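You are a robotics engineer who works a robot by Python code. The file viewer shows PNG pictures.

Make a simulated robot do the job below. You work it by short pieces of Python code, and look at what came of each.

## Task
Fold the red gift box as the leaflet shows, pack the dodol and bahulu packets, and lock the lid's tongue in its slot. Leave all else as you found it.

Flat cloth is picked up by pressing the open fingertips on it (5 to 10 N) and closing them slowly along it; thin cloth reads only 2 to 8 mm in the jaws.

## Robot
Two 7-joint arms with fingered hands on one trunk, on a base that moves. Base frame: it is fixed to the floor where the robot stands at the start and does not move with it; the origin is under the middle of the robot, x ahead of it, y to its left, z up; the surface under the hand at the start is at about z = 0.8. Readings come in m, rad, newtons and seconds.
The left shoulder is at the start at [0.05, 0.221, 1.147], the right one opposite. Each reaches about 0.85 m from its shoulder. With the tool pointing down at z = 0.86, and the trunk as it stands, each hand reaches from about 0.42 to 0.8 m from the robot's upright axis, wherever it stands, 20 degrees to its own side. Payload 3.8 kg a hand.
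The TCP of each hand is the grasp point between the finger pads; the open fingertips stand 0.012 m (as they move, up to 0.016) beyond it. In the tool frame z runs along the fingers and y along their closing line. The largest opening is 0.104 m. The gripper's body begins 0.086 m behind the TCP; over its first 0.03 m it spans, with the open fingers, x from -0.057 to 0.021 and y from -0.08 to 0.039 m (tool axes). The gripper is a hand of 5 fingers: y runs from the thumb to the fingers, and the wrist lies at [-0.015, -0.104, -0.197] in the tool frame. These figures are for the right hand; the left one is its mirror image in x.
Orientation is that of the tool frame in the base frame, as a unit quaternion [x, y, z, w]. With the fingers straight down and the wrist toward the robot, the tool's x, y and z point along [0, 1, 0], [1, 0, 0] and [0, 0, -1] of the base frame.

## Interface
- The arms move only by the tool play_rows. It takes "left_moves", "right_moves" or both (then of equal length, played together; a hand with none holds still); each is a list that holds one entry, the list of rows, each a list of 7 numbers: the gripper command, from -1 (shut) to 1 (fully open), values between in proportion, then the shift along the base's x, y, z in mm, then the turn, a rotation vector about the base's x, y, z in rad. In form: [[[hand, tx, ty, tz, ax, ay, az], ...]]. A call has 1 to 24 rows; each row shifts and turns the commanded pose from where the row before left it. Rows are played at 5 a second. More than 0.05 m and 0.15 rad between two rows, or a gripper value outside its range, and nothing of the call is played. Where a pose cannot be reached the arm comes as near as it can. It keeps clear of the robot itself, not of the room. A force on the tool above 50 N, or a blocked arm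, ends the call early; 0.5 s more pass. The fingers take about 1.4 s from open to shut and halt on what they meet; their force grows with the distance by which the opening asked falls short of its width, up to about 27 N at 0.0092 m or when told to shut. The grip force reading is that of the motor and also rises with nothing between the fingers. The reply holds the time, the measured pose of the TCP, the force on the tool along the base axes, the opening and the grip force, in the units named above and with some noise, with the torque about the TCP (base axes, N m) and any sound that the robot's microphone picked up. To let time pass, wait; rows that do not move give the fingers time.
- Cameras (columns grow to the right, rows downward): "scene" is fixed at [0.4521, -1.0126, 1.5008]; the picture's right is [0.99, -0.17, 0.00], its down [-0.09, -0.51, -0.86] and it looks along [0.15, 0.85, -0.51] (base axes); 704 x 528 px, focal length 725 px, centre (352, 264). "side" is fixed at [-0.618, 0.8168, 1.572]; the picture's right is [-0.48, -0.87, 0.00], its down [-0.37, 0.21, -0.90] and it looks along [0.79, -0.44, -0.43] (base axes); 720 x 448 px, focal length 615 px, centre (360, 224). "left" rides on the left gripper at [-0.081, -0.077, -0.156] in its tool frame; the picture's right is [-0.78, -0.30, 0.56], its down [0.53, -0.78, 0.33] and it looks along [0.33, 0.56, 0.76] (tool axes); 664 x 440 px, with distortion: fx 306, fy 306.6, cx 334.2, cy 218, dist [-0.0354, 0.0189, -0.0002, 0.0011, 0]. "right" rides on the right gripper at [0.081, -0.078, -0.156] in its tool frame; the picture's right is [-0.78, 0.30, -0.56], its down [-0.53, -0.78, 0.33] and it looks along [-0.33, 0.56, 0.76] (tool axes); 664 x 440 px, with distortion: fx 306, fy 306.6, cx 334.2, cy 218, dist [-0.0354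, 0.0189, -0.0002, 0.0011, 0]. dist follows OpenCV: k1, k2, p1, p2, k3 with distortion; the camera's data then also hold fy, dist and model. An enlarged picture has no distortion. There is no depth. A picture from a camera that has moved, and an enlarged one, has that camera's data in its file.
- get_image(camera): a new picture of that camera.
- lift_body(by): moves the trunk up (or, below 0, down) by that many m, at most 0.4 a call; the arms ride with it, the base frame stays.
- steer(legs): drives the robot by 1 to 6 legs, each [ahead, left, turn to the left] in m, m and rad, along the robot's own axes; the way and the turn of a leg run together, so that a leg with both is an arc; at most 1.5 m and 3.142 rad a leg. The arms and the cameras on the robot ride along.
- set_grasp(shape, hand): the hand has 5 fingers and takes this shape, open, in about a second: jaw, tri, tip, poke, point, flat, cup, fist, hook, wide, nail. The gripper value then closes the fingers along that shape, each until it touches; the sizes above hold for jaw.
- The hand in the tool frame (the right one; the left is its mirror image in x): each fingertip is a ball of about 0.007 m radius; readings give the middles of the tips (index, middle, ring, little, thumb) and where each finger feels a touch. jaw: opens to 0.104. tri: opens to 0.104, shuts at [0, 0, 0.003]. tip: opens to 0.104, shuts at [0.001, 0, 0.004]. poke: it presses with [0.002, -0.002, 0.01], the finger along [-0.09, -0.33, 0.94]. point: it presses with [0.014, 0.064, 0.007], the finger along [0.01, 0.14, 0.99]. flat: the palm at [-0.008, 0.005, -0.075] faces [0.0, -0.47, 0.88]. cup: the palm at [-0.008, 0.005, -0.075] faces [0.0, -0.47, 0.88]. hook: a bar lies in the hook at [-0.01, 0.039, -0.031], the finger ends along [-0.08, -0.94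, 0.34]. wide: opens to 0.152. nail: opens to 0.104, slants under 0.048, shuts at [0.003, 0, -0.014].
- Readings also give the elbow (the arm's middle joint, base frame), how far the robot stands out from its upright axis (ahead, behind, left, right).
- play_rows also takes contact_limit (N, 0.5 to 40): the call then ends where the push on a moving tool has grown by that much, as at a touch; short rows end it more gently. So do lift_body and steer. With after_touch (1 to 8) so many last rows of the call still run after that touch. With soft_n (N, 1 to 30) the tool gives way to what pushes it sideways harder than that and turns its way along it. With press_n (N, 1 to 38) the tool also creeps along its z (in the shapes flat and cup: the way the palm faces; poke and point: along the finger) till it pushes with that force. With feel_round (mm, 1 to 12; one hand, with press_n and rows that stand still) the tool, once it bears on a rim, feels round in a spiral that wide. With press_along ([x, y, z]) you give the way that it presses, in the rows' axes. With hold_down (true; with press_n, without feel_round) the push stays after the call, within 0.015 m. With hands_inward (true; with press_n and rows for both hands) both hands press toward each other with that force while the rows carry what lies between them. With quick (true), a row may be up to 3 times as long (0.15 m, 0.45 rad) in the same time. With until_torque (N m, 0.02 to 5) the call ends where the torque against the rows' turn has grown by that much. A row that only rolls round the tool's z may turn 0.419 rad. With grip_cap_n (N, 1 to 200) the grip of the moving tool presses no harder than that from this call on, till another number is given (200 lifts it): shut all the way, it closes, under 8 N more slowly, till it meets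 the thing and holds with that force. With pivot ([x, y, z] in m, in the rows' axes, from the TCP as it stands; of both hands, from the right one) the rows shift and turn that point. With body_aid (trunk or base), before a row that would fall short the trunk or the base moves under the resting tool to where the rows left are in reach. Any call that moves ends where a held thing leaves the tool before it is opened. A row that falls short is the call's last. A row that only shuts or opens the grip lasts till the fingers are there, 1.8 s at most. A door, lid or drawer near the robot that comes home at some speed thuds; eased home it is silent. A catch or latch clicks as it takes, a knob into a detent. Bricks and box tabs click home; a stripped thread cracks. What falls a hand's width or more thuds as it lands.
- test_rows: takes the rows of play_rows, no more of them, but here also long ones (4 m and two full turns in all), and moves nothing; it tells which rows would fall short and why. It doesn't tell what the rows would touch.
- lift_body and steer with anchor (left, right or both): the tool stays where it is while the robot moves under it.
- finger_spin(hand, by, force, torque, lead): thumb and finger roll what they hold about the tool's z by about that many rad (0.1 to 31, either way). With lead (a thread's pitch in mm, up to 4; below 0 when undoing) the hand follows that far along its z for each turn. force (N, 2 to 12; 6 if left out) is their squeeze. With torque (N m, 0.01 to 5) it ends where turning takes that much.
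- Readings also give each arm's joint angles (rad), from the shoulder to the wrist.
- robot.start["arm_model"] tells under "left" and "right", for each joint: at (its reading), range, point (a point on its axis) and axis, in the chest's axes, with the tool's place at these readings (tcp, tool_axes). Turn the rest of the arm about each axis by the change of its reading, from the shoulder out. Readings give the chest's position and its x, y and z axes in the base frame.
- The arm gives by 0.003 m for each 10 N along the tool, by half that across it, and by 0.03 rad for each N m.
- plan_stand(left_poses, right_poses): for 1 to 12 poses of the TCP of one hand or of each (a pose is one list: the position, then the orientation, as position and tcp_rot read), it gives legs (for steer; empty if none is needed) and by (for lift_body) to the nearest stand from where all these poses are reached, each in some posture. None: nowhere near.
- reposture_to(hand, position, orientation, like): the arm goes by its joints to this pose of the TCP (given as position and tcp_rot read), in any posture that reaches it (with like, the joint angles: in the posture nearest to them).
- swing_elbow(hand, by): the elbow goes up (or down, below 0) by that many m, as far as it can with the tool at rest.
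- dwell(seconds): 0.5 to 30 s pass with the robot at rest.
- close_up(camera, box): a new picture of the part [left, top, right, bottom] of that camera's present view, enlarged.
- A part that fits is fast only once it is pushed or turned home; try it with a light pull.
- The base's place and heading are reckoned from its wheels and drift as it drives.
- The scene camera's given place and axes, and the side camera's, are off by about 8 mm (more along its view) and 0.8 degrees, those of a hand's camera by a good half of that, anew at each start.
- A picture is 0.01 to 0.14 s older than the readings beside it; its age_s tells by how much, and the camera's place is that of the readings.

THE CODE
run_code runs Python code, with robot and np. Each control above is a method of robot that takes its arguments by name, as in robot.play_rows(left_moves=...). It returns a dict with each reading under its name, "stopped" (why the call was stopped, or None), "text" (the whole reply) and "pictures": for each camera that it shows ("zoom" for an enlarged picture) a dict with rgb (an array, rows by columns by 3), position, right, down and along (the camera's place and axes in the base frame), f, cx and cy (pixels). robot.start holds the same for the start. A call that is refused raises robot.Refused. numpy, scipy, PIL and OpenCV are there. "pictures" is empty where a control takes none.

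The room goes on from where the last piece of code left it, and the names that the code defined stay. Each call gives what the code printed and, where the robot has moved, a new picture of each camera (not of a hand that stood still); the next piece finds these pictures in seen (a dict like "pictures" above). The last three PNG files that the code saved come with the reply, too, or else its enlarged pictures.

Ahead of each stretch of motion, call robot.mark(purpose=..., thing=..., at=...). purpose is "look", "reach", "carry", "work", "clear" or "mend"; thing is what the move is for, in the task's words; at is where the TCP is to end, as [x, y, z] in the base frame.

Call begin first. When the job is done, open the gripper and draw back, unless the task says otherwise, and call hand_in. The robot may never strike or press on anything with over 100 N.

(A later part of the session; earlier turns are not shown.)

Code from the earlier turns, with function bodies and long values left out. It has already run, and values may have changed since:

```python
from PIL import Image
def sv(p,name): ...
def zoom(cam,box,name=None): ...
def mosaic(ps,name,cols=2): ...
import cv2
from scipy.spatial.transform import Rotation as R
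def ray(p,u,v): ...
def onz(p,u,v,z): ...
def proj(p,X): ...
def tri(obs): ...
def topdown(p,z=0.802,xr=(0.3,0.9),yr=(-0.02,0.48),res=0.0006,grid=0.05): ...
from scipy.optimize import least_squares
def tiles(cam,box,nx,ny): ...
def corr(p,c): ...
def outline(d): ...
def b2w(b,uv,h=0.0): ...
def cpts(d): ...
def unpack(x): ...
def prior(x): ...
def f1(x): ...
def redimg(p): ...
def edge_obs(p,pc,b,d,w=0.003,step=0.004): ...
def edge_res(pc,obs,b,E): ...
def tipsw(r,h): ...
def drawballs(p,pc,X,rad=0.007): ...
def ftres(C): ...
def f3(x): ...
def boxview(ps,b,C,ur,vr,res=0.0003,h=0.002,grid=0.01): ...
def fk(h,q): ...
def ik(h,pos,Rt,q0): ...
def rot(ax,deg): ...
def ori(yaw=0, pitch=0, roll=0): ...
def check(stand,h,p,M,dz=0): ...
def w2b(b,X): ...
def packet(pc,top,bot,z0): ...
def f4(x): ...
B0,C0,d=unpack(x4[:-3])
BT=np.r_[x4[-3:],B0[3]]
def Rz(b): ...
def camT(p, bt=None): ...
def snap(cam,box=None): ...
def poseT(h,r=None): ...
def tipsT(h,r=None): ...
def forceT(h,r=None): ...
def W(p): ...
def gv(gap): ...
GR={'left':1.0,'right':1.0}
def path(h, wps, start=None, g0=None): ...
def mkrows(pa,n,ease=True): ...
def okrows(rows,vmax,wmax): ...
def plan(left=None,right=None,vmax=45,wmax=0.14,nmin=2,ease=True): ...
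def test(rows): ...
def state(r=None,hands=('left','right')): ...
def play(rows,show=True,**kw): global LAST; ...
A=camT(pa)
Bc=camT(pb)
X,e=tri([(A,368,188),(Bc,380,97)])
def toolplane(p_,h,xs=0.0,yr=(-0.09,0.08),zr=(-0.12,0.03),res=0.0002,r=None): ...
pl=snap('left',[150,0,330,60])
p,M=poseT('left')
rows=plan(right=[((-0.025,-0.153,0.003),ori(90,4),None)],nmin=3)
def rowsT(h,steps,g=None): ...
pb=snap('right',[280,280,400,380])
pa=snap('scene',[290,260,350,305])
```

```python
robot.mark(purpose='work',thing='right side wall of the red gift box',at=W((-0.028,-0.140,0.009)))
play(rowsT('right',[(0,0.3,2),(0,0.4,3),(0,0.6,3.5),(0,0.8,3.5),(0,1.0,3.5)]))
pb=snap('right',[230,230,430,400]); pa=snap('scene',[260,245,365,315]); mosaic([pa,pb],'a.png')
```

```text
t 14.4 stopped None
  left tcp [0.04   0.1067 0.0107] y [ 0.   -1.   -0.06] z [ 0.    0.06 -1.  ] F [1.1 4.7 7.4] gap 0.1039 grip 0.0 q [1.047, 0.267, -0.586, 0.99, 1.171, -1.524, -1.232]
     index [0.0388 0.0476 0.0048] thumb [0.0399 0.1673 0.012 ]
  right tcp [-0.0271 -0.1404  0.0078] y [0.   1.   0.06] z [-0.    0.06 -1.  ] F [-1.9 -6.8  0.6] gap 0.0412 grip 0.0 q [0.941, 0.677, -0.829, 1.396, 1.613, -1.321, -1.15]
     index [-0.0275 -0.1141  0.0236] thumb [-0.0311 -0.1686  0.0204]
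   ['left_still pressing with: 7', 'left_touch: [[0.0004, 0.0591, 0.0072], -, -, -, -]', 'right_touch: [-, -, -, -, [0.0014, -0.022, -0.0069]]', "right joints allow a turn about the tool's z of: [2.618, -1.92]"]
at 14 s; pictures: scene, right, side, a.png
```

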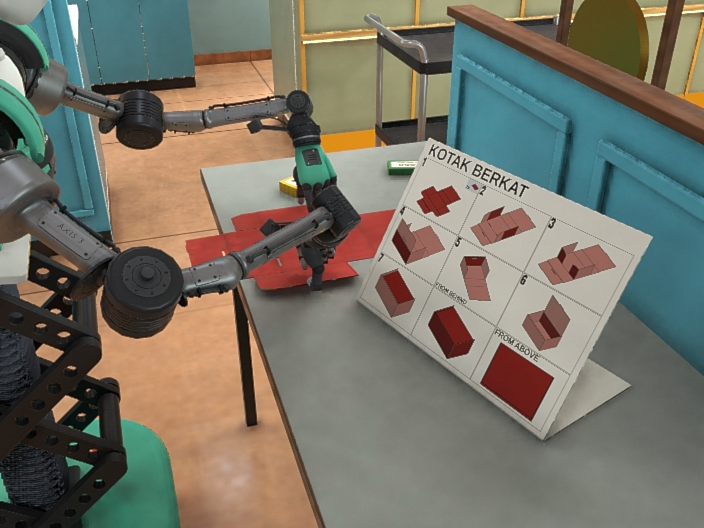

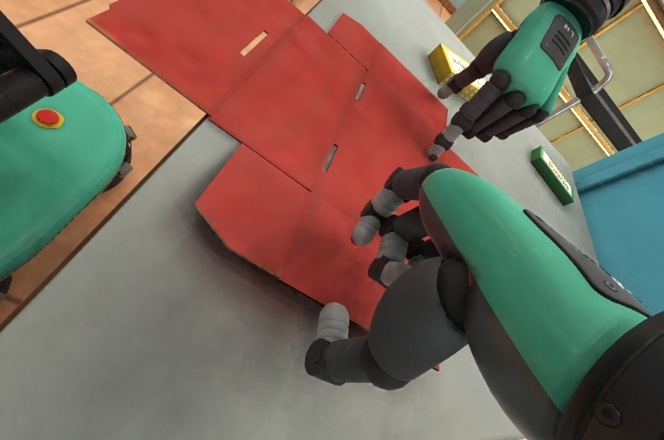

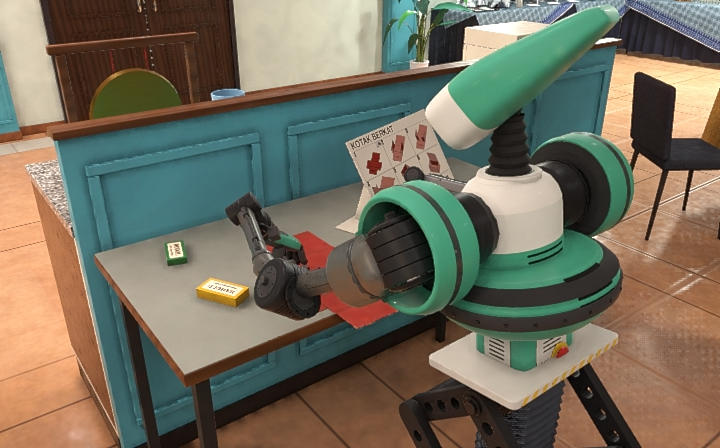

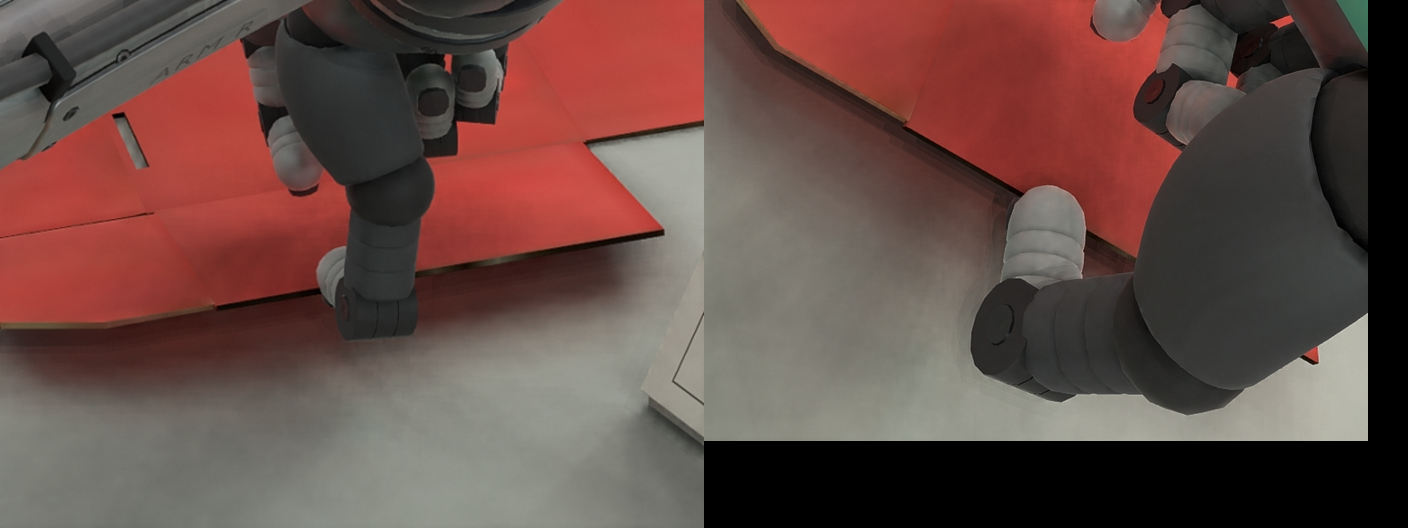

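```python
HZ=0.001; TH=0.001
def Hm(axis,pt,deg):
    Rm=rot(axis,deg); T=np.eye(4); T[:3,:3]=Rm; T[:3,3]=np.array(pt)-Rm@np.array(pt); return T
POLY={'floor':[(-62.5,-90.5),(64,-90.5),(64,90.5),(-62.5,90.5)],
 'front':[(-62.5,-91.5),(-138,-91.5),(-138,91.5),(-62.5,91.5)],
 'strip':[(-138,-88.3),(-143,-88.3),(-143,88.3),(-138,88.3)],
 'inner':[(-143,-88.3),(-217.2,-85.5),(-217.2,-66.5),(-219.5,-64.5),(-219.5,-39),(-217.2,-37),(-217.2,37),(-219.5,39),(-219.5,64.5),(-217.2,66.5),(-217.2,85.5),(-143,88.3)],
 'back':[(64,-90.6),(130,-90.6),(130,90.6),(64,90.6)],
 'lid':[(130,-88.5),(250,-87.6),(250,-21),(254.4,-18),(254.4,18),(250,21),(250,87.6),(130,88.5)],
 'sL':[(-60,90.5),(62.5,90.5),(62.5,166.2),(-60,166.2)],
 'eL':[(-60,93),(-60,164.8),(-90,164.8),(-114.9,152.9),(-114.9,93)],
 'slotL':[(-60,36),(-56,36),(-56,67.5),(-60,67.5)],'slotR':[(-60,-36),(-56,-36),(-56,-67.5),(-60,-67.5)],
 'slot':[(-150.5,-22),(-155,-22),(-155,22),(-150.5,22)]}
POLY['sR']=[(u,-v) for u,v in POLY['sL']]; POLY['eR']=[(u,-v) for u,v in POLY['eL']]
BX=dict(x=0.,y=0.,th=0.,z=0.,rx=0.,ry=0.,sR=0.,sL=0.,eR=0.,eL=0.,f1=0.,f2=0.,f3=0.,b1=0.,b2=0.)
def frames(s):
    F=np.eye(4); F[:3,:3]=rot('z',s['th'])@rot('y',s['ry'])@rot('x',s['rx']); F[:3,3]=[s['x'],s['y'],s['z']]
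    T={'floor':F,'slotL':F,'slotR':F}
    T['sL']=F@Hm('x',(0,.0905,HZ),s['sL']); T['sR']=F@Hm('x',(0,-.0905,HZ),-s['sR'])
    T['eL']=T['sL']@Hm('y',(-.06,0,HZ),s['eL']); T['eR']=T['sR']@Hm('y',(-.06,0,HZ),s['eR'])
    T['front']=F@Hm('y',(-.0625,0,HZ),s['f1']); T['strip']=T['front']@Hm('y',(-.138,0,HZ),s['f2']); T['inner']=T['strip']@Hm('y',(-.143,0,HZ),s['f3']); T['slot']=T['inner']
    T['back']=F@Hm('y',(.064,0,HZ),-s['b1']); T['lid']=T['back']@Hm('y',(.13,0,HZ),-s['b2'])
    return T
def bp(s,panel,u,v,n=0.0):
    # point of a panel (flat coordinates in mm, n mm off its mid-plane toward the inside face)
    return (frames(s)[panel]@np.array([u/1000,v/1000,HZ+n/1000,1]))[:3]
def polys(s,pc=None):
    T=frames(s); out={}
    for k,pl in POLY.items():
        n=0
        if pc is not None:
            c=T[k]@np.array([pl[0][0]/1000,pl[0][1]/1000,HZ,1]); n=TH*np.sign((pc['position']-c[:3])@T[k][:3,2])
        out[k]=(np.array([[u/1000,v/1000,HZ+n,1] for u,v in pl])@T[k].T)[:,:3]
    return out
def overlay(p,s,only=None):
    pc=camT(p); im=np.ascontiguousarray(np.asarray(p['rgb']).astype(np.uint8)).copy()
    for k,Q in polys(s,pc).items():
        if only and k not in only: continue
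        for i in range(len(Q)):
            uv=proj(pc,np.linspace(Q[i],Q[(i+1)%len(Q)],25))
            for a in uv:
                if 0<=a[0]<im.shape[1] and 0<=a[1]<im.shape[0]: cv2.circle(im,(int(round(a[0])),int(round(a[1]))),1,(0,255,255),-1)
    return {'rgb':im}
def fitpts(s,free,obs,show=True):
    # obs: (picture, panel, u, v, px, py)
    pcs=[camT(o[0]) for o in obs]
    def f(x):
        t=dict(s); t.update(zip(free,x)); T=frames(t); r=[]
        for o,pc in zip(obs,pcs):
            c=T[o[1]]@np.array([o[2]/1000,o[3]/1000,HZ,1]); n=TH*np.sign((pc['position']-c[:3])@T[o[1]][:3,2]); X=c[:3]+n*T[o[1]][:3,2]
            r+=list((proj(pc,X)[0]-o[4:6])*((X-pc['position'])@pc['along'])/pc['f']*1000)
        return np.array(r)
    so=least_squares(f,[s[k] for k in free],x_scale=[0.001 if k in 'xyz' else 1 for k in free]); t=dict(s); t.update(zip(free,map(float,so.x)))
    if show: print({k:round(t[k],4) for k in free},'res mm',so.fun.round(1))
    return t
def seenp(cam):
    p=dict(seen[cam]); p['cam']=cam; p['bt']=BT.copy(); return p
def fitflat(s,ps,skip=(),free=('x','y','th')):
    # flat parts' outer edges; skip: indices of outline() edges
    bb=np.array([s['x'],s['y'],np.radians(s['th']),0.0]); E=outline(d); pcs=[camT(p) for p in ps]
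    for w in(0.006,0.003):
        O=[[o for o in edge_obs(p,pc,bb,d,w=w) if o[0] not in skip] for p,pc in zip(ps,pcs)]
        so=least_squares(lambda x:np.concatenate([edge_res(pc,o,np.r_[x,0],E) for pc,o in zip(pcs,O)]),bb[:3],loss='soft_l1',x_scale=0.002); bb[:3]=so.x
    t=dict(s); t.update(x=float(bb[0]),y=float(bb[1]),th=float(np.degrees(bb[2]))); print('pose',bb[:2],t['th'],sum(map(len,O)),np.median(abs(so.fun))); return t
pL=snap('left'); pR=snap('right')
BX=fitflat(BX,[pL],skip=range(14,19)); 
BX2=fitflat(BX,[pR],skip=range(14,19))
BX=fitpts(BX,['sR'],[(pa,'sR',62.5,-166.2,664,230),(pa,'sR',-60,-166.2,217,305)])
mosaic([overlay(pL,BX),overlay(pR,BX),overlay(pa,BX)],'a.png')
```

```text
pose [0.0009 0.0017] -1.224726837038641 82 0.22953749794428457
pose [-0.0011  0.0019] -1.0298552152822207 26 0.15939035534458057
{'sR': 10.9451} res mm [ 0.5 -0.1  0.7 -0. ]
at 14 s; pictures: a.png
```

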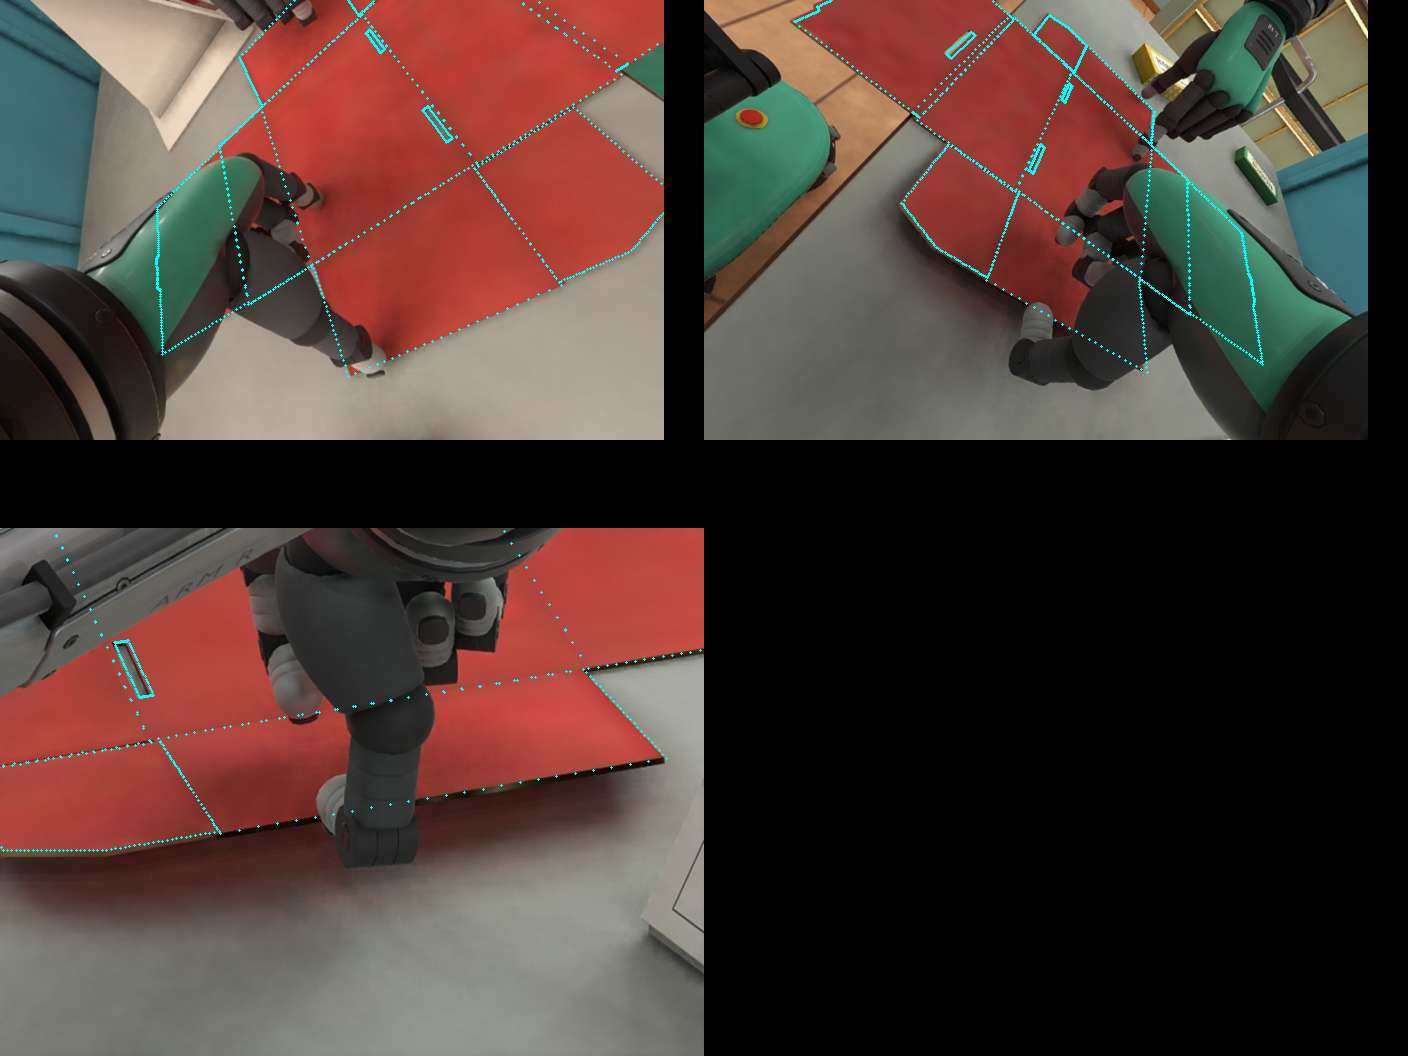

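```python
BX.update(x=0.0003,y=0.0018,th=-1.15)
def S(**k):
    t=dict(BX); t.update(k); return t
angs=[11,15,20,26,32,38,44,50,55,59]
E_=[bp(S(sR=a),'sR',-28,-166.2) for a in angs]
steps=[tuple((E_[i+1]-E_[i])*1000) for i in range(len(angs)-1)]
robot.mark(purpose='work',thing='right side wall of the red gift box',at=W(poseT('right')[0]+E_[-1]-E_[0]))
play(rowsT('right',steps+[(0,0,0)]*2))
pb=snap('right',[230,230,430,400]); pa=snap('scene',[260,235,365,305]); pL=snap('left',[180,0,400,140]); mosaic([pa,pb,pL],'a.png')
```

```text
t 17.0 stopped None
  left tcp [0.04   0.1041 0.0099] y [-0.   -1.   -0.06] z [ 0.    0.06 -1.  ] F [-0.2  0.2  6.8] gap 0.104 grip 0.1 q [1.045, 0.265, -0.588, 0.991, 1.173, -1.522, -1.232]
     index [0.0403 0.0432 0.0062] thumb [0.0401 0.1646 0.0109]
  right tcp [-0.0261 -0.103   0.0592] y [0.   1.   0.07] z [-0.    0.07 -1.  ] F [-0.2 -0.7  0.6] gap 0.041 grip 0.0 q [1.021, 0.63, -0.829, 1.464, 1.59, -1.365, -1.002]
     index [-0.0267 -0.0768  0.075 ] thumb [-0.0264 -0.1314  0.0719]
   ['left_mean force: [0.17, 0.08, 7.04]', 'left_still pressing with: 7', 'left_touch: [[0.0004, 0.0605, 0.0061], -, -, -, -]', 'right_mean force: [-0.1, -0.21, 0.17]', "right joints allow a turn about the tool's z of: [2.443, -2.094]"]
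at 17 s; pictures: scene, right, side, a.png
```

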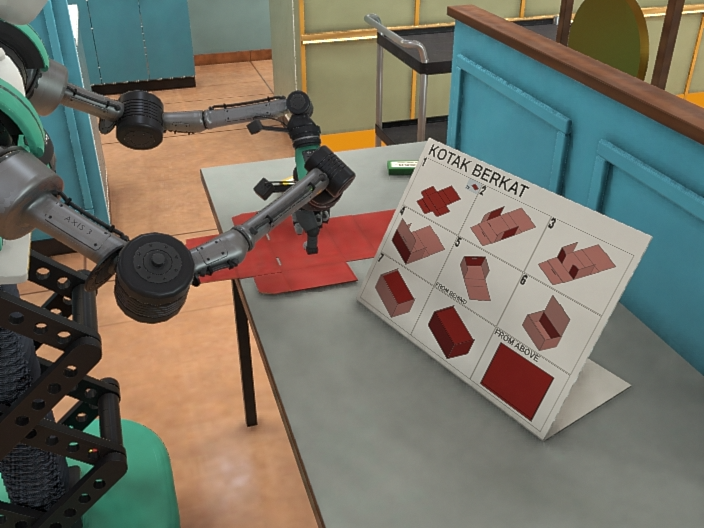

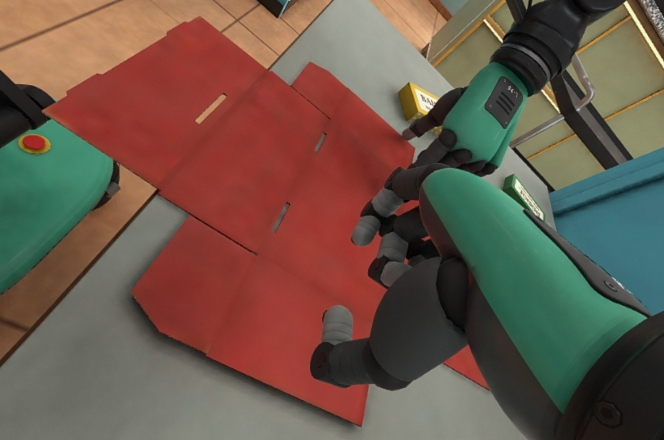

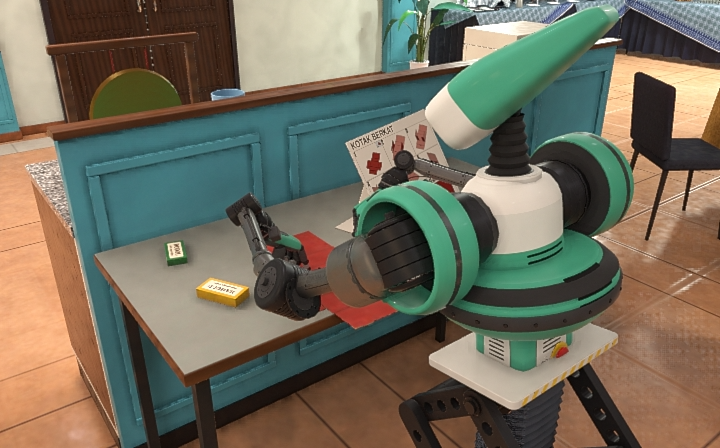

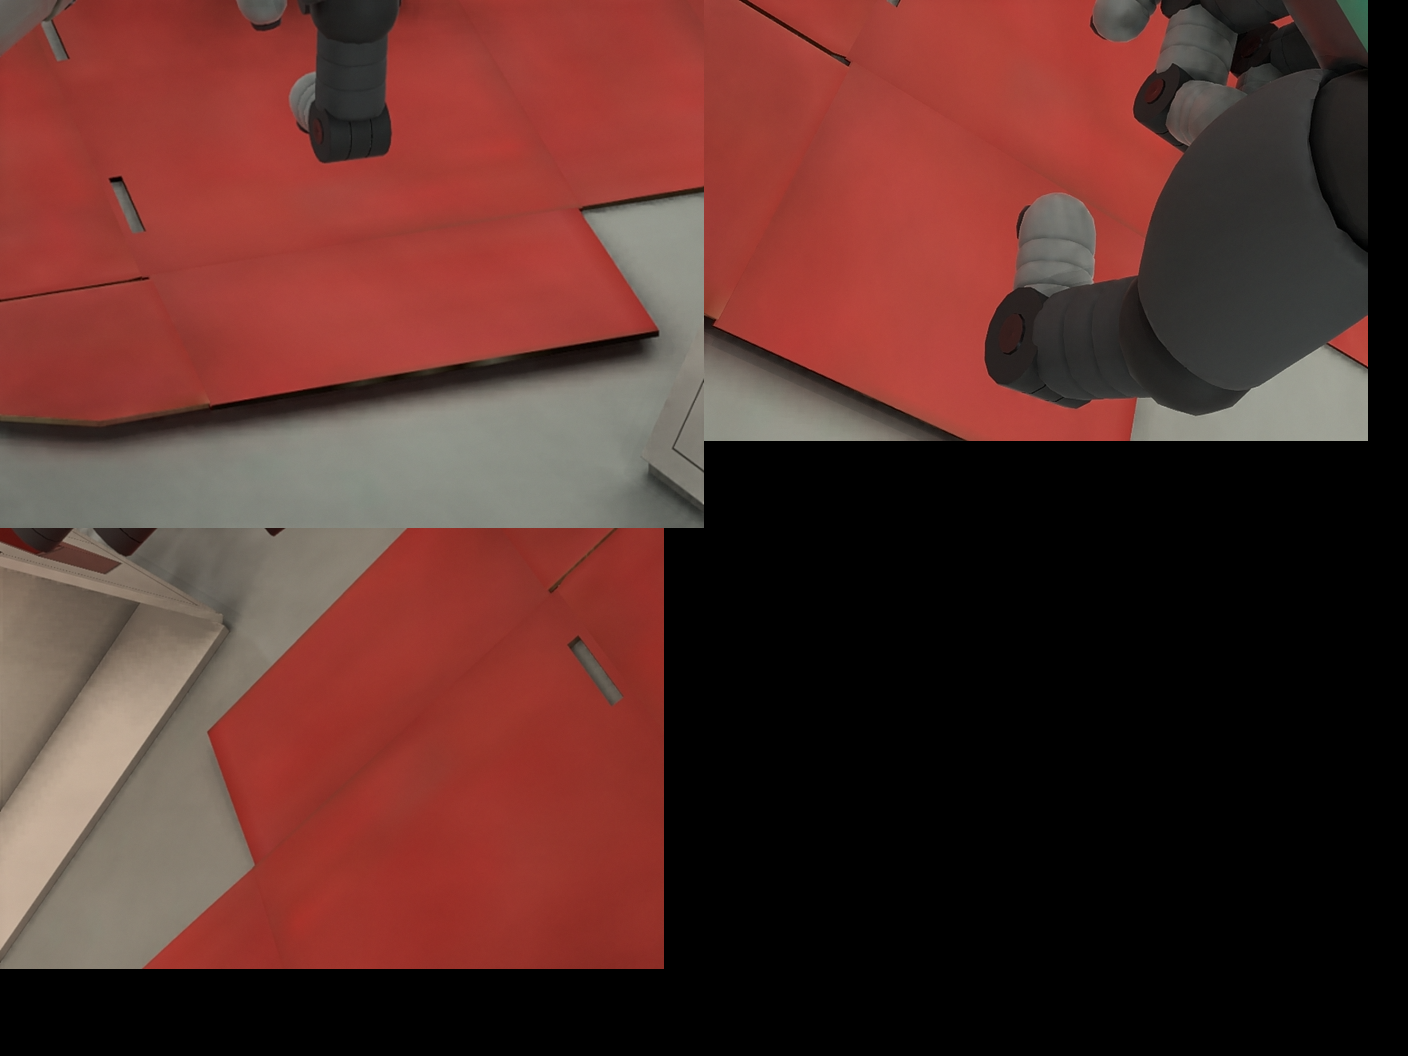

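```python
pL2=snap('left'); pR=snap('right')
BX=fitflat(BX,[pL2,pR],skip=range(14,19))
BX=fitpts(BX,['sR'],[(pa,'sR',62.5,-166.2,658,330),(pa,'sR',-60,-166.2,211,405),(pL,'sR',62.5,-166.2,208,204)])
t=fitpts(BX,['sR','x','y','th'],[(pa,'sR',62.5,-166.2,658,330),(pa,'sR',-60,-166.2,211,405),(pa,'sR',62.5,-90.6,581,209),(pa,'floor',-56,-67.5,146,230),(pa,'floor',-60,-36,109,178)])
print(bp(BX,'sR',-28,-166.2))
mosaic([overlay(pL,BX),overlay(pR,BX),overlay(pa,BX)],'a.png')
```

```text
pose [-0.0005  0.0021] -1.7272319715784965 92 0.46581389346104896
{'sR': 3.6633} res mm [-0.2  0.4  0.   0.1  0.  -0.8]
{'sR': 3.4456, 'x': 0.0007, 'y': 0.0029, 'th': -2.0382} res mm [-0.   0.3  0.1 -0.3 -0.8 -0.2  0.4  0.2  0.3  0.1]
[-0.0335 -0.1631  0.0058]
at 17 s; pictures: a.png
```

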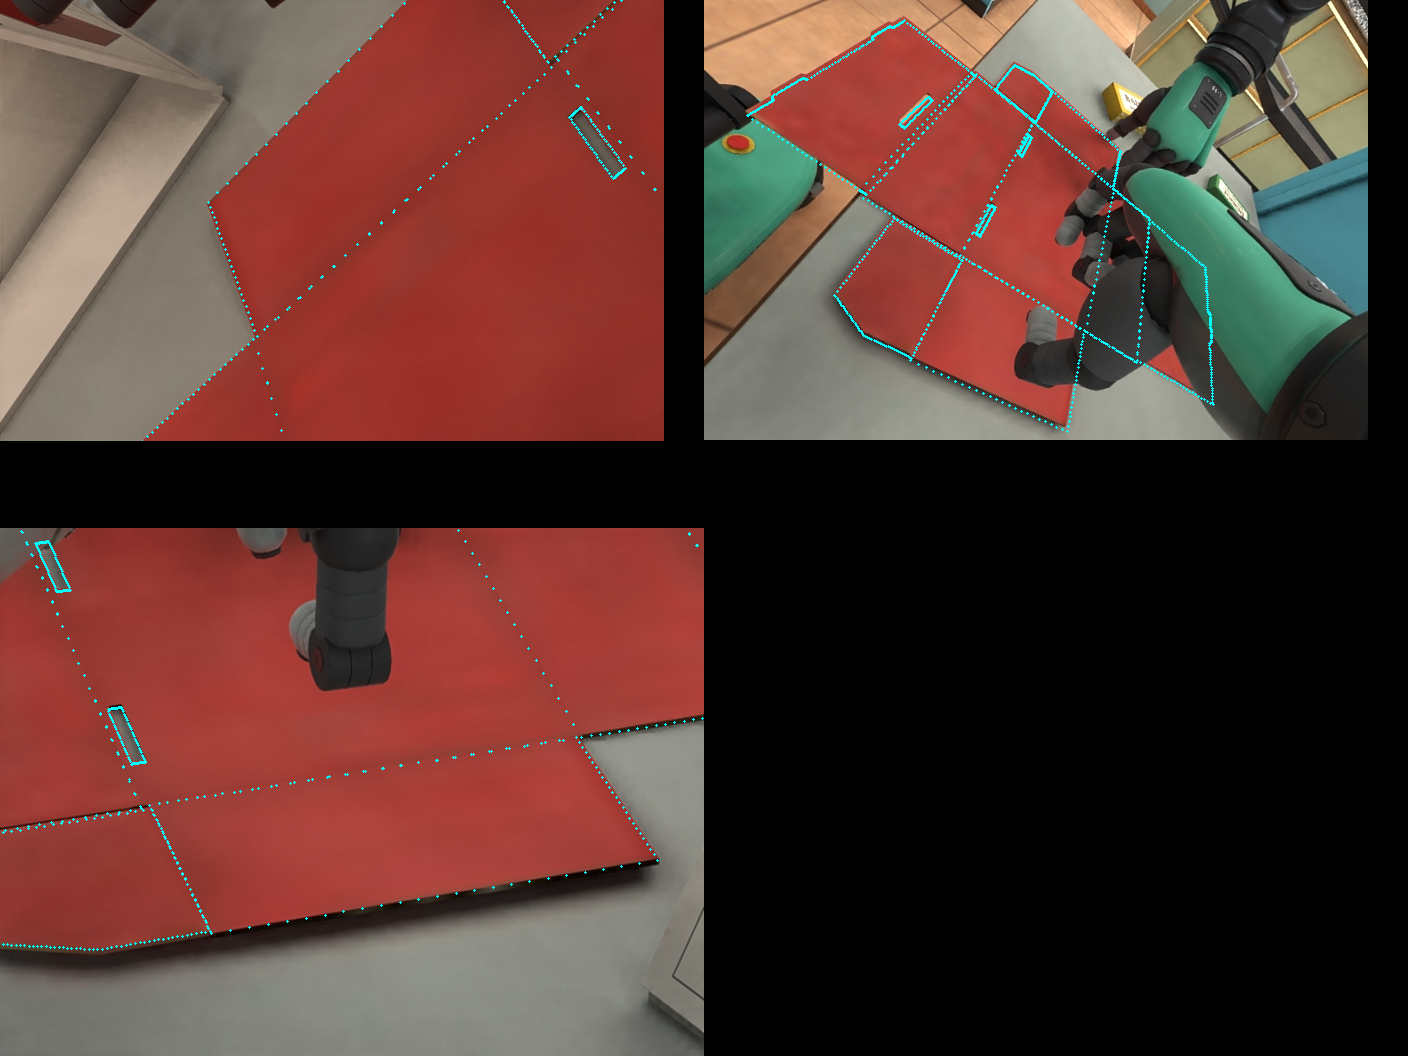

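```python
BX.update(x=0.0,y=0.0025,th=-1.85,sR=3.6)
robot.mark(purpose='mend',thing='right side wall of the red gift box',at=W((0,-0.143,-0.0037)))
play(plan(right=[((-0.012,-0.140,0.04),ori(90,6),None),((0,-0.150,0.010),ori(90,7),None),((0,-0.150,-0.0037),ori(90,7),None)],vmax=22),show=True)
play(rowsT('right',[(0,2,0)]*5+[(0,1.5,0)]*2),contact_limit=2.5)
pb=snap('right',[280,280,400,380]); pa=snap('scene',[295,255,355,300]); mosaic([pa,pb],'a.png')
```

```text
t 18.6 stopped None
  left tcp [0.0401 0.104  0.0099] y [-0.   -1.   -0.05] z [ 0.    0.05 -1.  ] F [ 0.7 -0.7  7.8] gap 0.104 grip 0.2 q [1.045, 0.265, -0.588, 0.99, 1.175, -1.522, -1.232]
     index [0.0404 0.0431 0.0064] thumb [0.0402 0.1645 0.0107]
  right tcp [-0.0016 -0.1482 -0.0045] y [-0.    0.99  0.12] z [ 0.    0.12 -0.99] F [-0.  -0.1 -0.2] gap 0.041 grip 0.0 q [0.962, 0.597, -0.787, 1.197, 1.644, -1.349, -1.3]
     index [-0.0022 -0.1229  0.0128] thumb [-0.0018 -0.1773  0.0066]
   ['left_still pressing with: 7', 'left_touch: [[-0.0006, 0.0609, 0.0062], -, -, -, -]', "right joints allow a turn about the tool's z of: [4.189, -1.047]"]
t 20.7 stopped stopped in row 7 (right hand): the force on the tool changed by as much as was asked; the commanded pose now lies on the row's line, as far along as the tool got
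  left tcp [0.0401 0.104  0.01  ] y [-0.   -1.   -0.05] z [ 0.    0.05 -1.  ] F [ 1.2 -0.7  7.5] gap 0.104 grip 0.2 q [1.045, 0.265, -0.586, 0.99, 1.175, -1.522, -1.232]
     index [0.04   0.0434 0.0052] thumb [0.0402 0.1645 0.0108]
  right tcp [-0.001  -0.1394 -0.0034] y [-0.    0.99  0.12] z [ 0.    0.12 -0.99] F [-0.2 -1.2  0. ] gap 0.041 grip 0.1 q [0.963, 0.581, -0.792, 1.204, 1.63, -1.339, -1.281]
     index [-0.0017 -0.1141  0.0139] thumb [-0.0012 -0.1685  0.0077]
   ['left_still pressing with: 7', 'left_touch: [[-0.0004, 0.061, 0.0054], -, -, -, -]', 'right_touch: [-, -, -, -, [0.0016, -0.0223, -0.0107]]', "right joints allow a turn about the tool's z of: [4.189, -1.047]", "stopped in row 7 (right hand): the force on the tool changed by as much as was asked; the commanded pose now lies on the row's line, as far along as the tool got"]
at 21 s; pictures: scene, right, side, a.png
```

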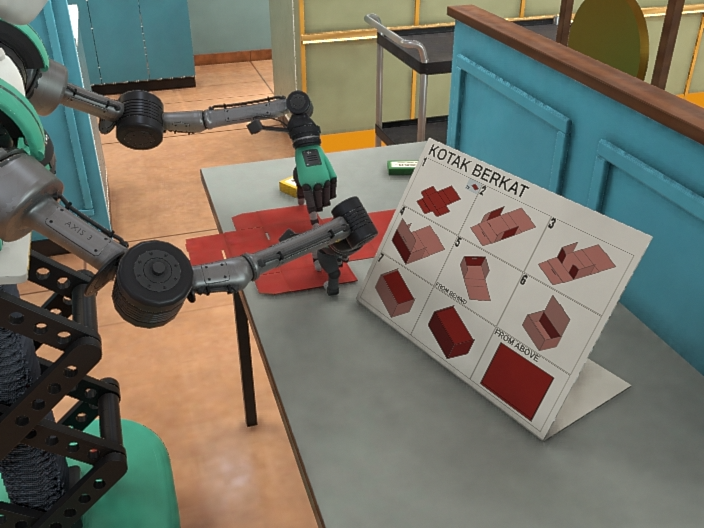

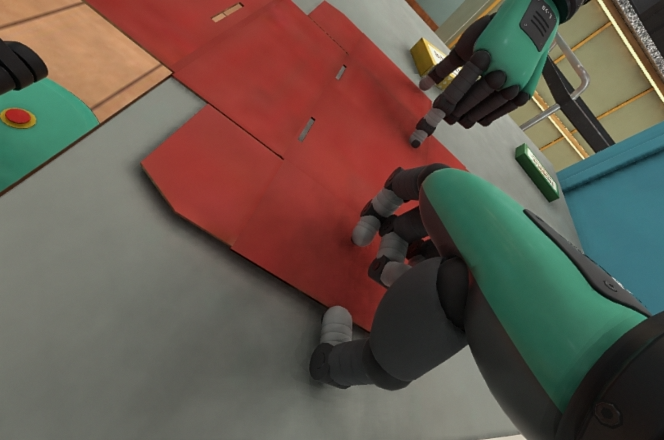

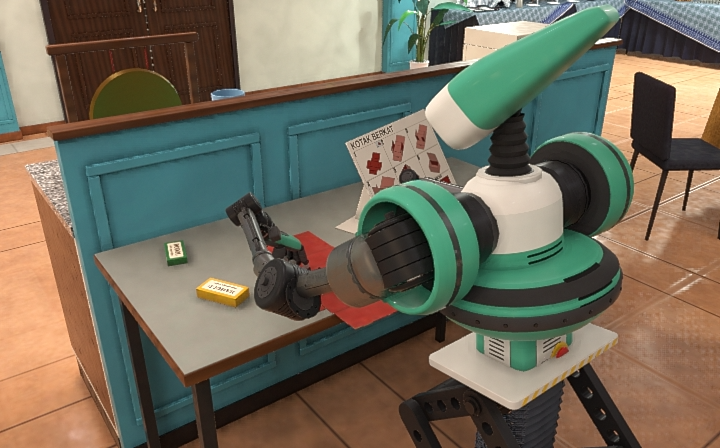

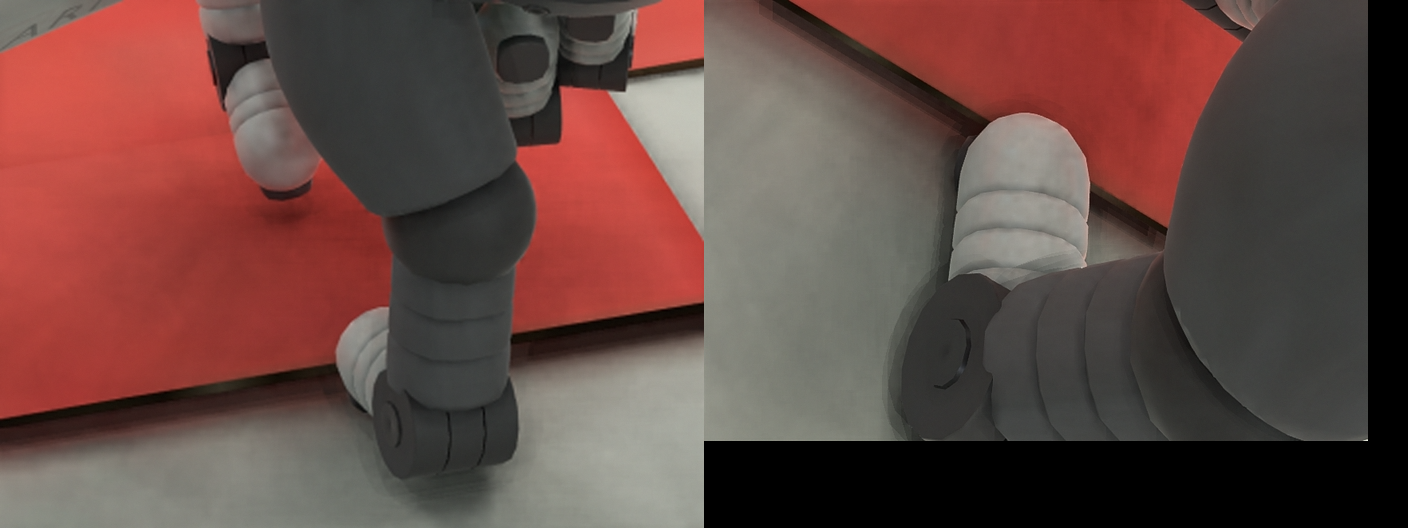

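```python
def relrows(h,poses,g=None):
    Z=Rz(BT); out=[]
    for i in range(len(poses)-1):
        gg=poses[i+1][2] if len(poses[i+1])>2 else (GR[h] if g is None else g)
        out.append([float(gg),*map(float,Z@(poses[i+1][0]-poses[i][0])*1000),*map(float,Z@R.from_matrix(poses[i+1][1]@poses[i][1].T).as_rotvec())])
    return {h:out}
ct=np.array([0.0016,-0.0223,-0.0107])
seq=[(3.6,7,0),(4,7,1.8),(7,8,2),(11,11,2),(16,15,2),(22,20,2),(28,25,2),(34,29,2),(40,32,2)]
ps=[(bp(S(sR=a),'sR',3,-166.2)+[0,dl/1000,0]-ori(90,pt)@ct,ori(90,pt)) for a,pt,dl in seq]
robot.mark(purpose='work',thing='right side wall of the red gift box',at=W(ps[-1][0]))
play(relrows('right',ps))
pb=snap('right',[230,230,430,400]); pa=snap('scene',[260,235,365,305]); pL=snap('left',[180,0,400,140]); mosaic([pa,pb,pL],'a.png')
```

```text
t 22.7 stopped None
  left tcp [0.0403 0.1038 0.0098] y [-0.   -1.   -0.06] z [ 0.    0.06 -1.  ] F [0.4 2.  7.5] gap 0.104 grip 0.0 q [1.045, 0.265, -0.586, 0.99, 1.175, -1.522, -1.232]
     index [0.0406 0.0429 0.0055] thumb [0.0403 0.1643 0.0108]
  right tcp [ 0.0025 -0.1194  0.0508] y [0.   0.85 0.53] z [ 0.01  0.53 -0.85] F [ 0.4 -3.3  2.3] gap 0.0409 grip 0.0 q [0.871, 0.539, -0.569, 1.119, 1.944, -1.401, -1.466]
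     index [ 0.0018 -0.1039  0.0772] thumb [-0.0011 -0.1516  0.0502]
   ['left_still pressing with: 7', 'left_touch: [[0.0002, 0.0611, 0.0066], -, -, -, -]', 'right_touch: [-, -, -, -, [0.0028, -0.0223, -0.0102]]', "right joints allow a turn about the tool's z of: [4.189, -1.571]"]
at 23 s; pictures: scene, right, side, a.png
```

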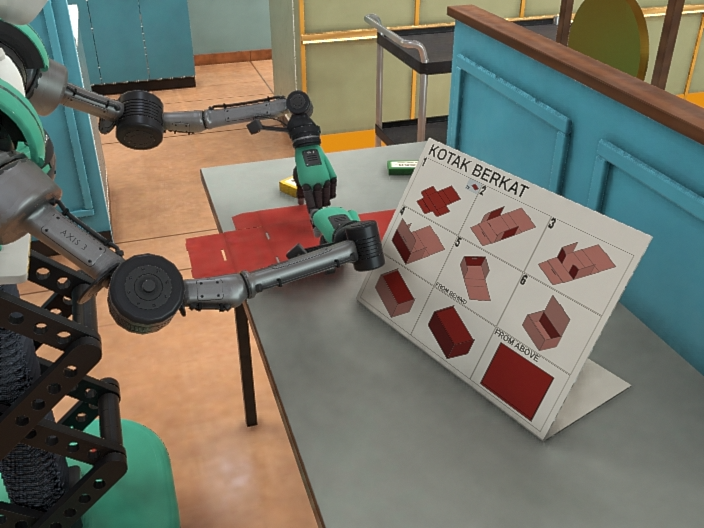

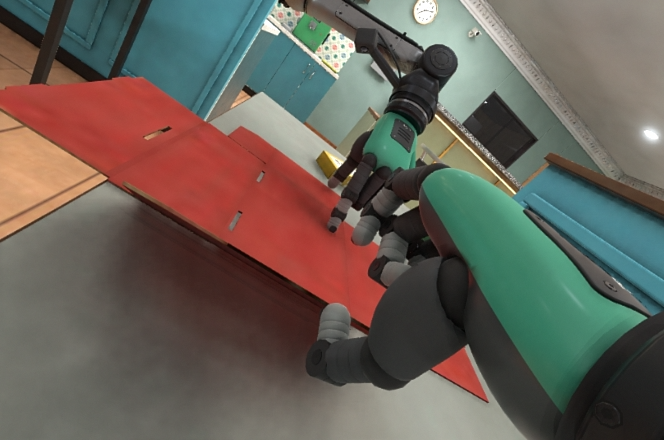

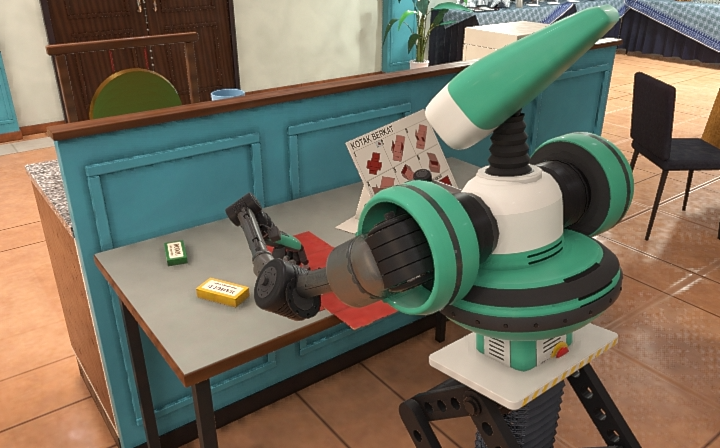

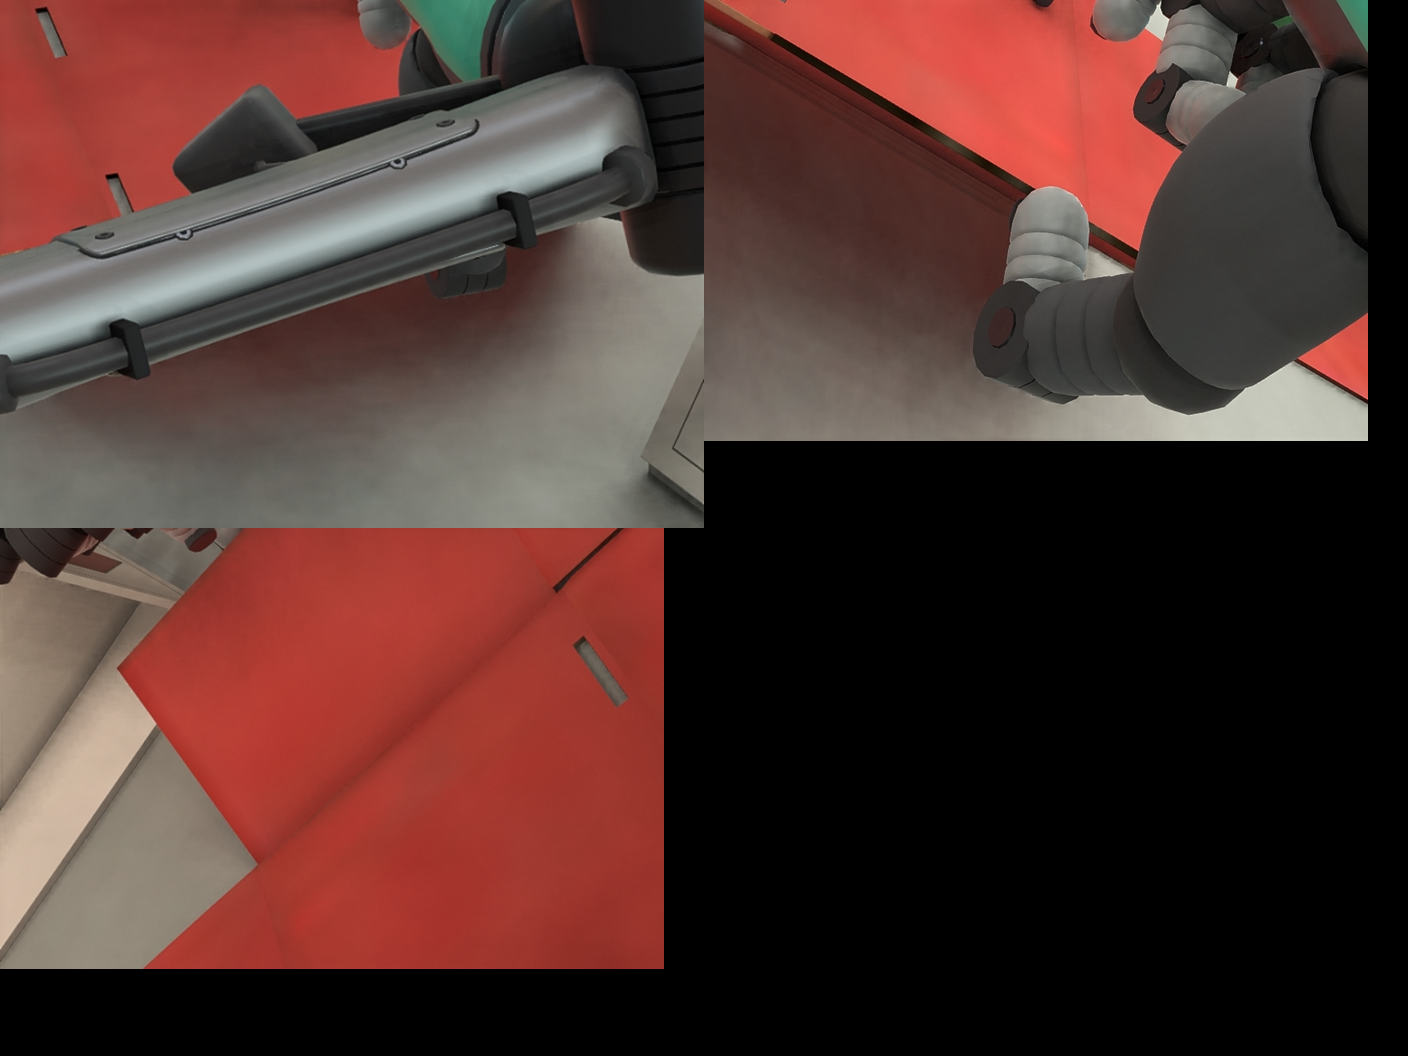

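```python
cb=np.array([0.001,-0.0283,-0.015]); Mh=ori(90,32)
def wallpt(s,panel,u,rho,tau,a):
    t=dict(s); t[panel]=a; sg=-1 if panel=='sR' else 1
    return bp(t,panel,u,sg*(90.5+rho),tau)
seq=[(40,83.3,-3.1),(47,83.0,-4.0),(56,82.5,-5.1),(66,81.5,-6.2),(76,79.5,-7.2),(86,75,-8.3),(95,71,-8.5),(103,69,-8.5),(108,68,-8.5)]
ps=[(wallpt(BX,'sR',3,rho,tau,a)-Mh@cb,Mh) for a,rho,tau in seq]
off=poseT('right')[0]-ps[0][0]; print('off',off)
robot.mark(purpose='work',thing='right side wall of the red gift box',at=W(ps[-1][0]))
rows=relrows('right',ps); rows['right']+=[[GR['right'],0,0,0,0,0,0]]*3
play(rows)
pL=snap('left',[180,0,400,140]); pR=snap('right'); mosaic([pL,pR],'a.png')
```

```text
off [ 0.0036  0.0025 -0.0037]
t 25.4 stopped None
  left tcp [0.0402 0.1039 0.0097] y [-0.   -1.   -0.05] z [ 0.    0.05 -1.  ] F [-0.4  1.   7.2] gap 0.104 grip 0.0 q [1.045, 0.265, -0.586, 0.99, 1.175, -1.522, -1.234]
     index [0.0405 0.043  0.0055] thumb [0.0402 0.1644 0.0105]
  right tcp [ 0.0034 -0.0369  0.0687] y [-0.    0.85  0.53] z [ 0.01  0.53 -0.85] F [ 0.5 -0.2  1.1] gap 0.0417 grip 0.1 q [0.906, 0.44, -0.644, 1.194, 1.883, -1.274, -1.342]
     index [ 0.0026 -0.0214  0.0951] thumb [-0.0026 -0.0695  0.067 ]
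   ['left_mean force: [-0.1, 1.15, 7.45]', 'left_still pressing with: 7', 'left_touch: [[-0.0002, 0.0603, 0.0059], -, -, -, -]', 'right_mean force: [0.33, -0.3, 0.43]', 'right_touch: [-, -, -, -, [0.0019, -0.0223, -0.0073]]', "right joints allow a turn about the tool's z of: [4.014, -1.222]"]
at 25 s; pictures: scene, right, side, a.png
```

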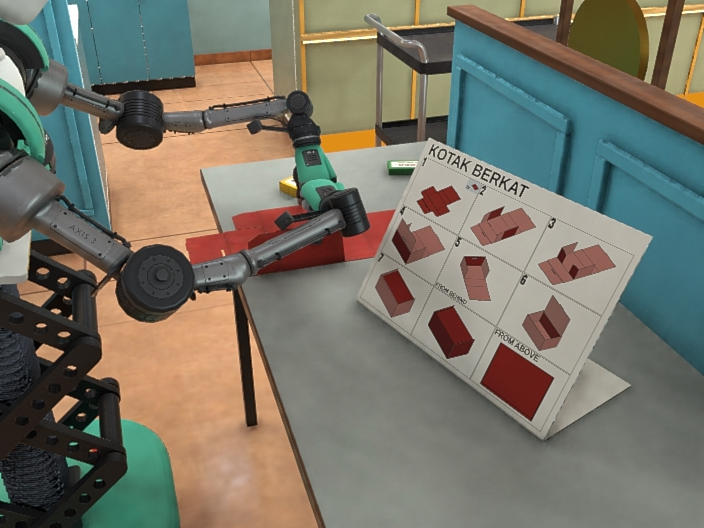

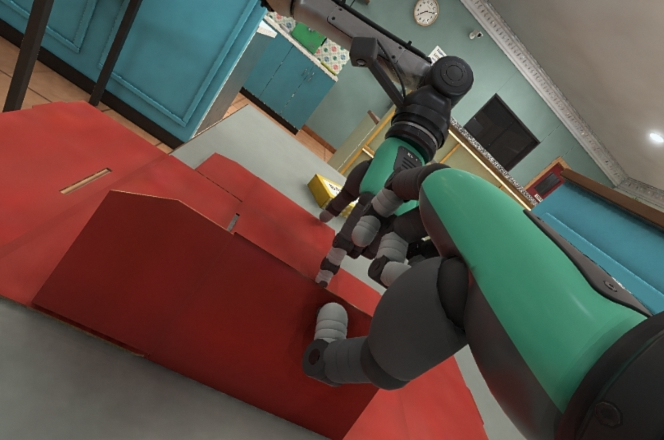

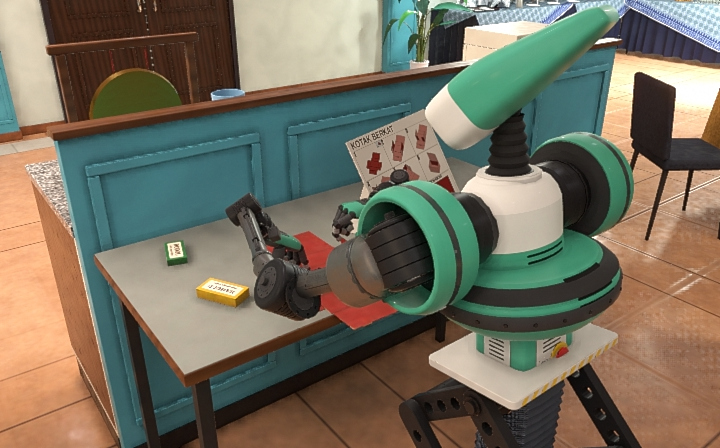

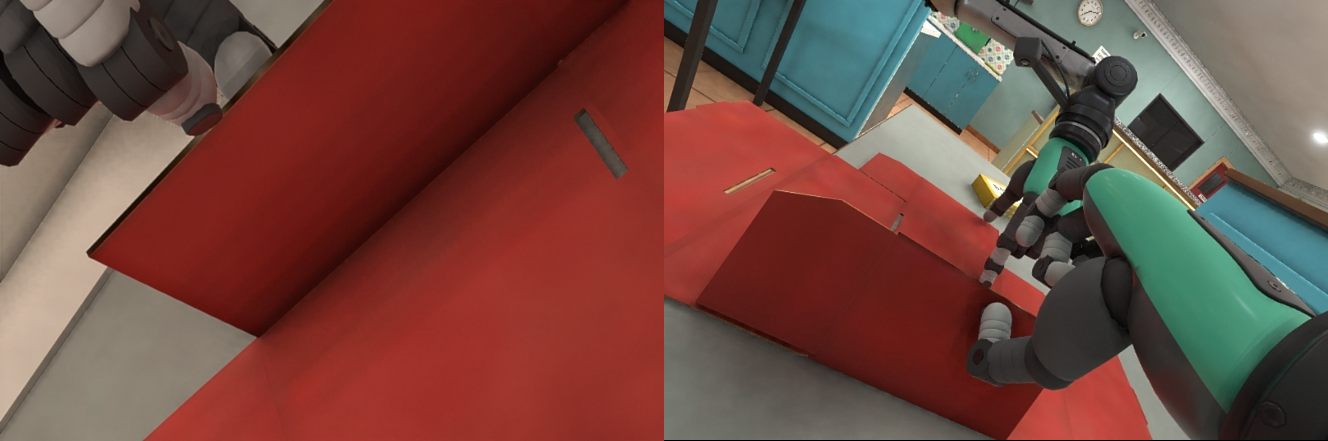

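```python
t=fitpts(BX,['sR'],[(pL,'sR',62.5,-166.2,90,255)])
seq=[(108,68,-8.5),(102,68,-8.5),(94,69,-8.5),(86,70,-8.5),(80,71,-8.5),(76,72,-8.5)]
ps=[(wallpt(BX,'sR',3,rho,tau,a)-Mh@cb,Mh) for a,rho,tau in seq]
robot.mark(purpose='clear',thing='right side wall of the red gift box',at=W(ps[-1][0]))
play(relrows('right',ps))
pL=snap('left',[160,0,400,150]); pR=snap('right'); mosaic([pL,pR],'a.png')
```

```text
{'sR': 111.0998} res mm [-0.7  0.4]
t 26.8 stopped None
  left tcp [0.0403 0.1038 0.0097] y [-0.   -1.   -0.05] z [ 0.    0.05 -1.  ] F [0.7 1.4 7.6] gap 0.104 grip 0.1 q [1.045, 0.265, -0.586, 0.99, 1.175, -1.522, -1.234]
     index [0.0406 0.0429 0.0055] thumb [0.0403 0.1643 0.0105]
  right tcp [ 0.0028 -0.0782  0.067 ] y [0.   0.84 0.53] z [ 0.01  0.53 -0.84] F [0.8 0.2 0.3] gap 0.0411 grip 0.0 q [0.888, 0.497, -0.6, 1.185, 1.915, -1.335, -1.381]
     index [ 0.0021 -0.0628  0.0934] thumb [-0.0001 -0.1099  0.0649]
   ['left_still pressing with: 7', 'left_touch: [[-0.0002, 0.0606, 0.0065], -, -, -, -]', 'right_touch: [-, -, -, -, [-0.0003, -0.0238, -0.0065]]', "right joints allow a turn about the tool's z of: [4.014, -1.571]"]
at 27 s; pictures: scene, right, side, a.png
```

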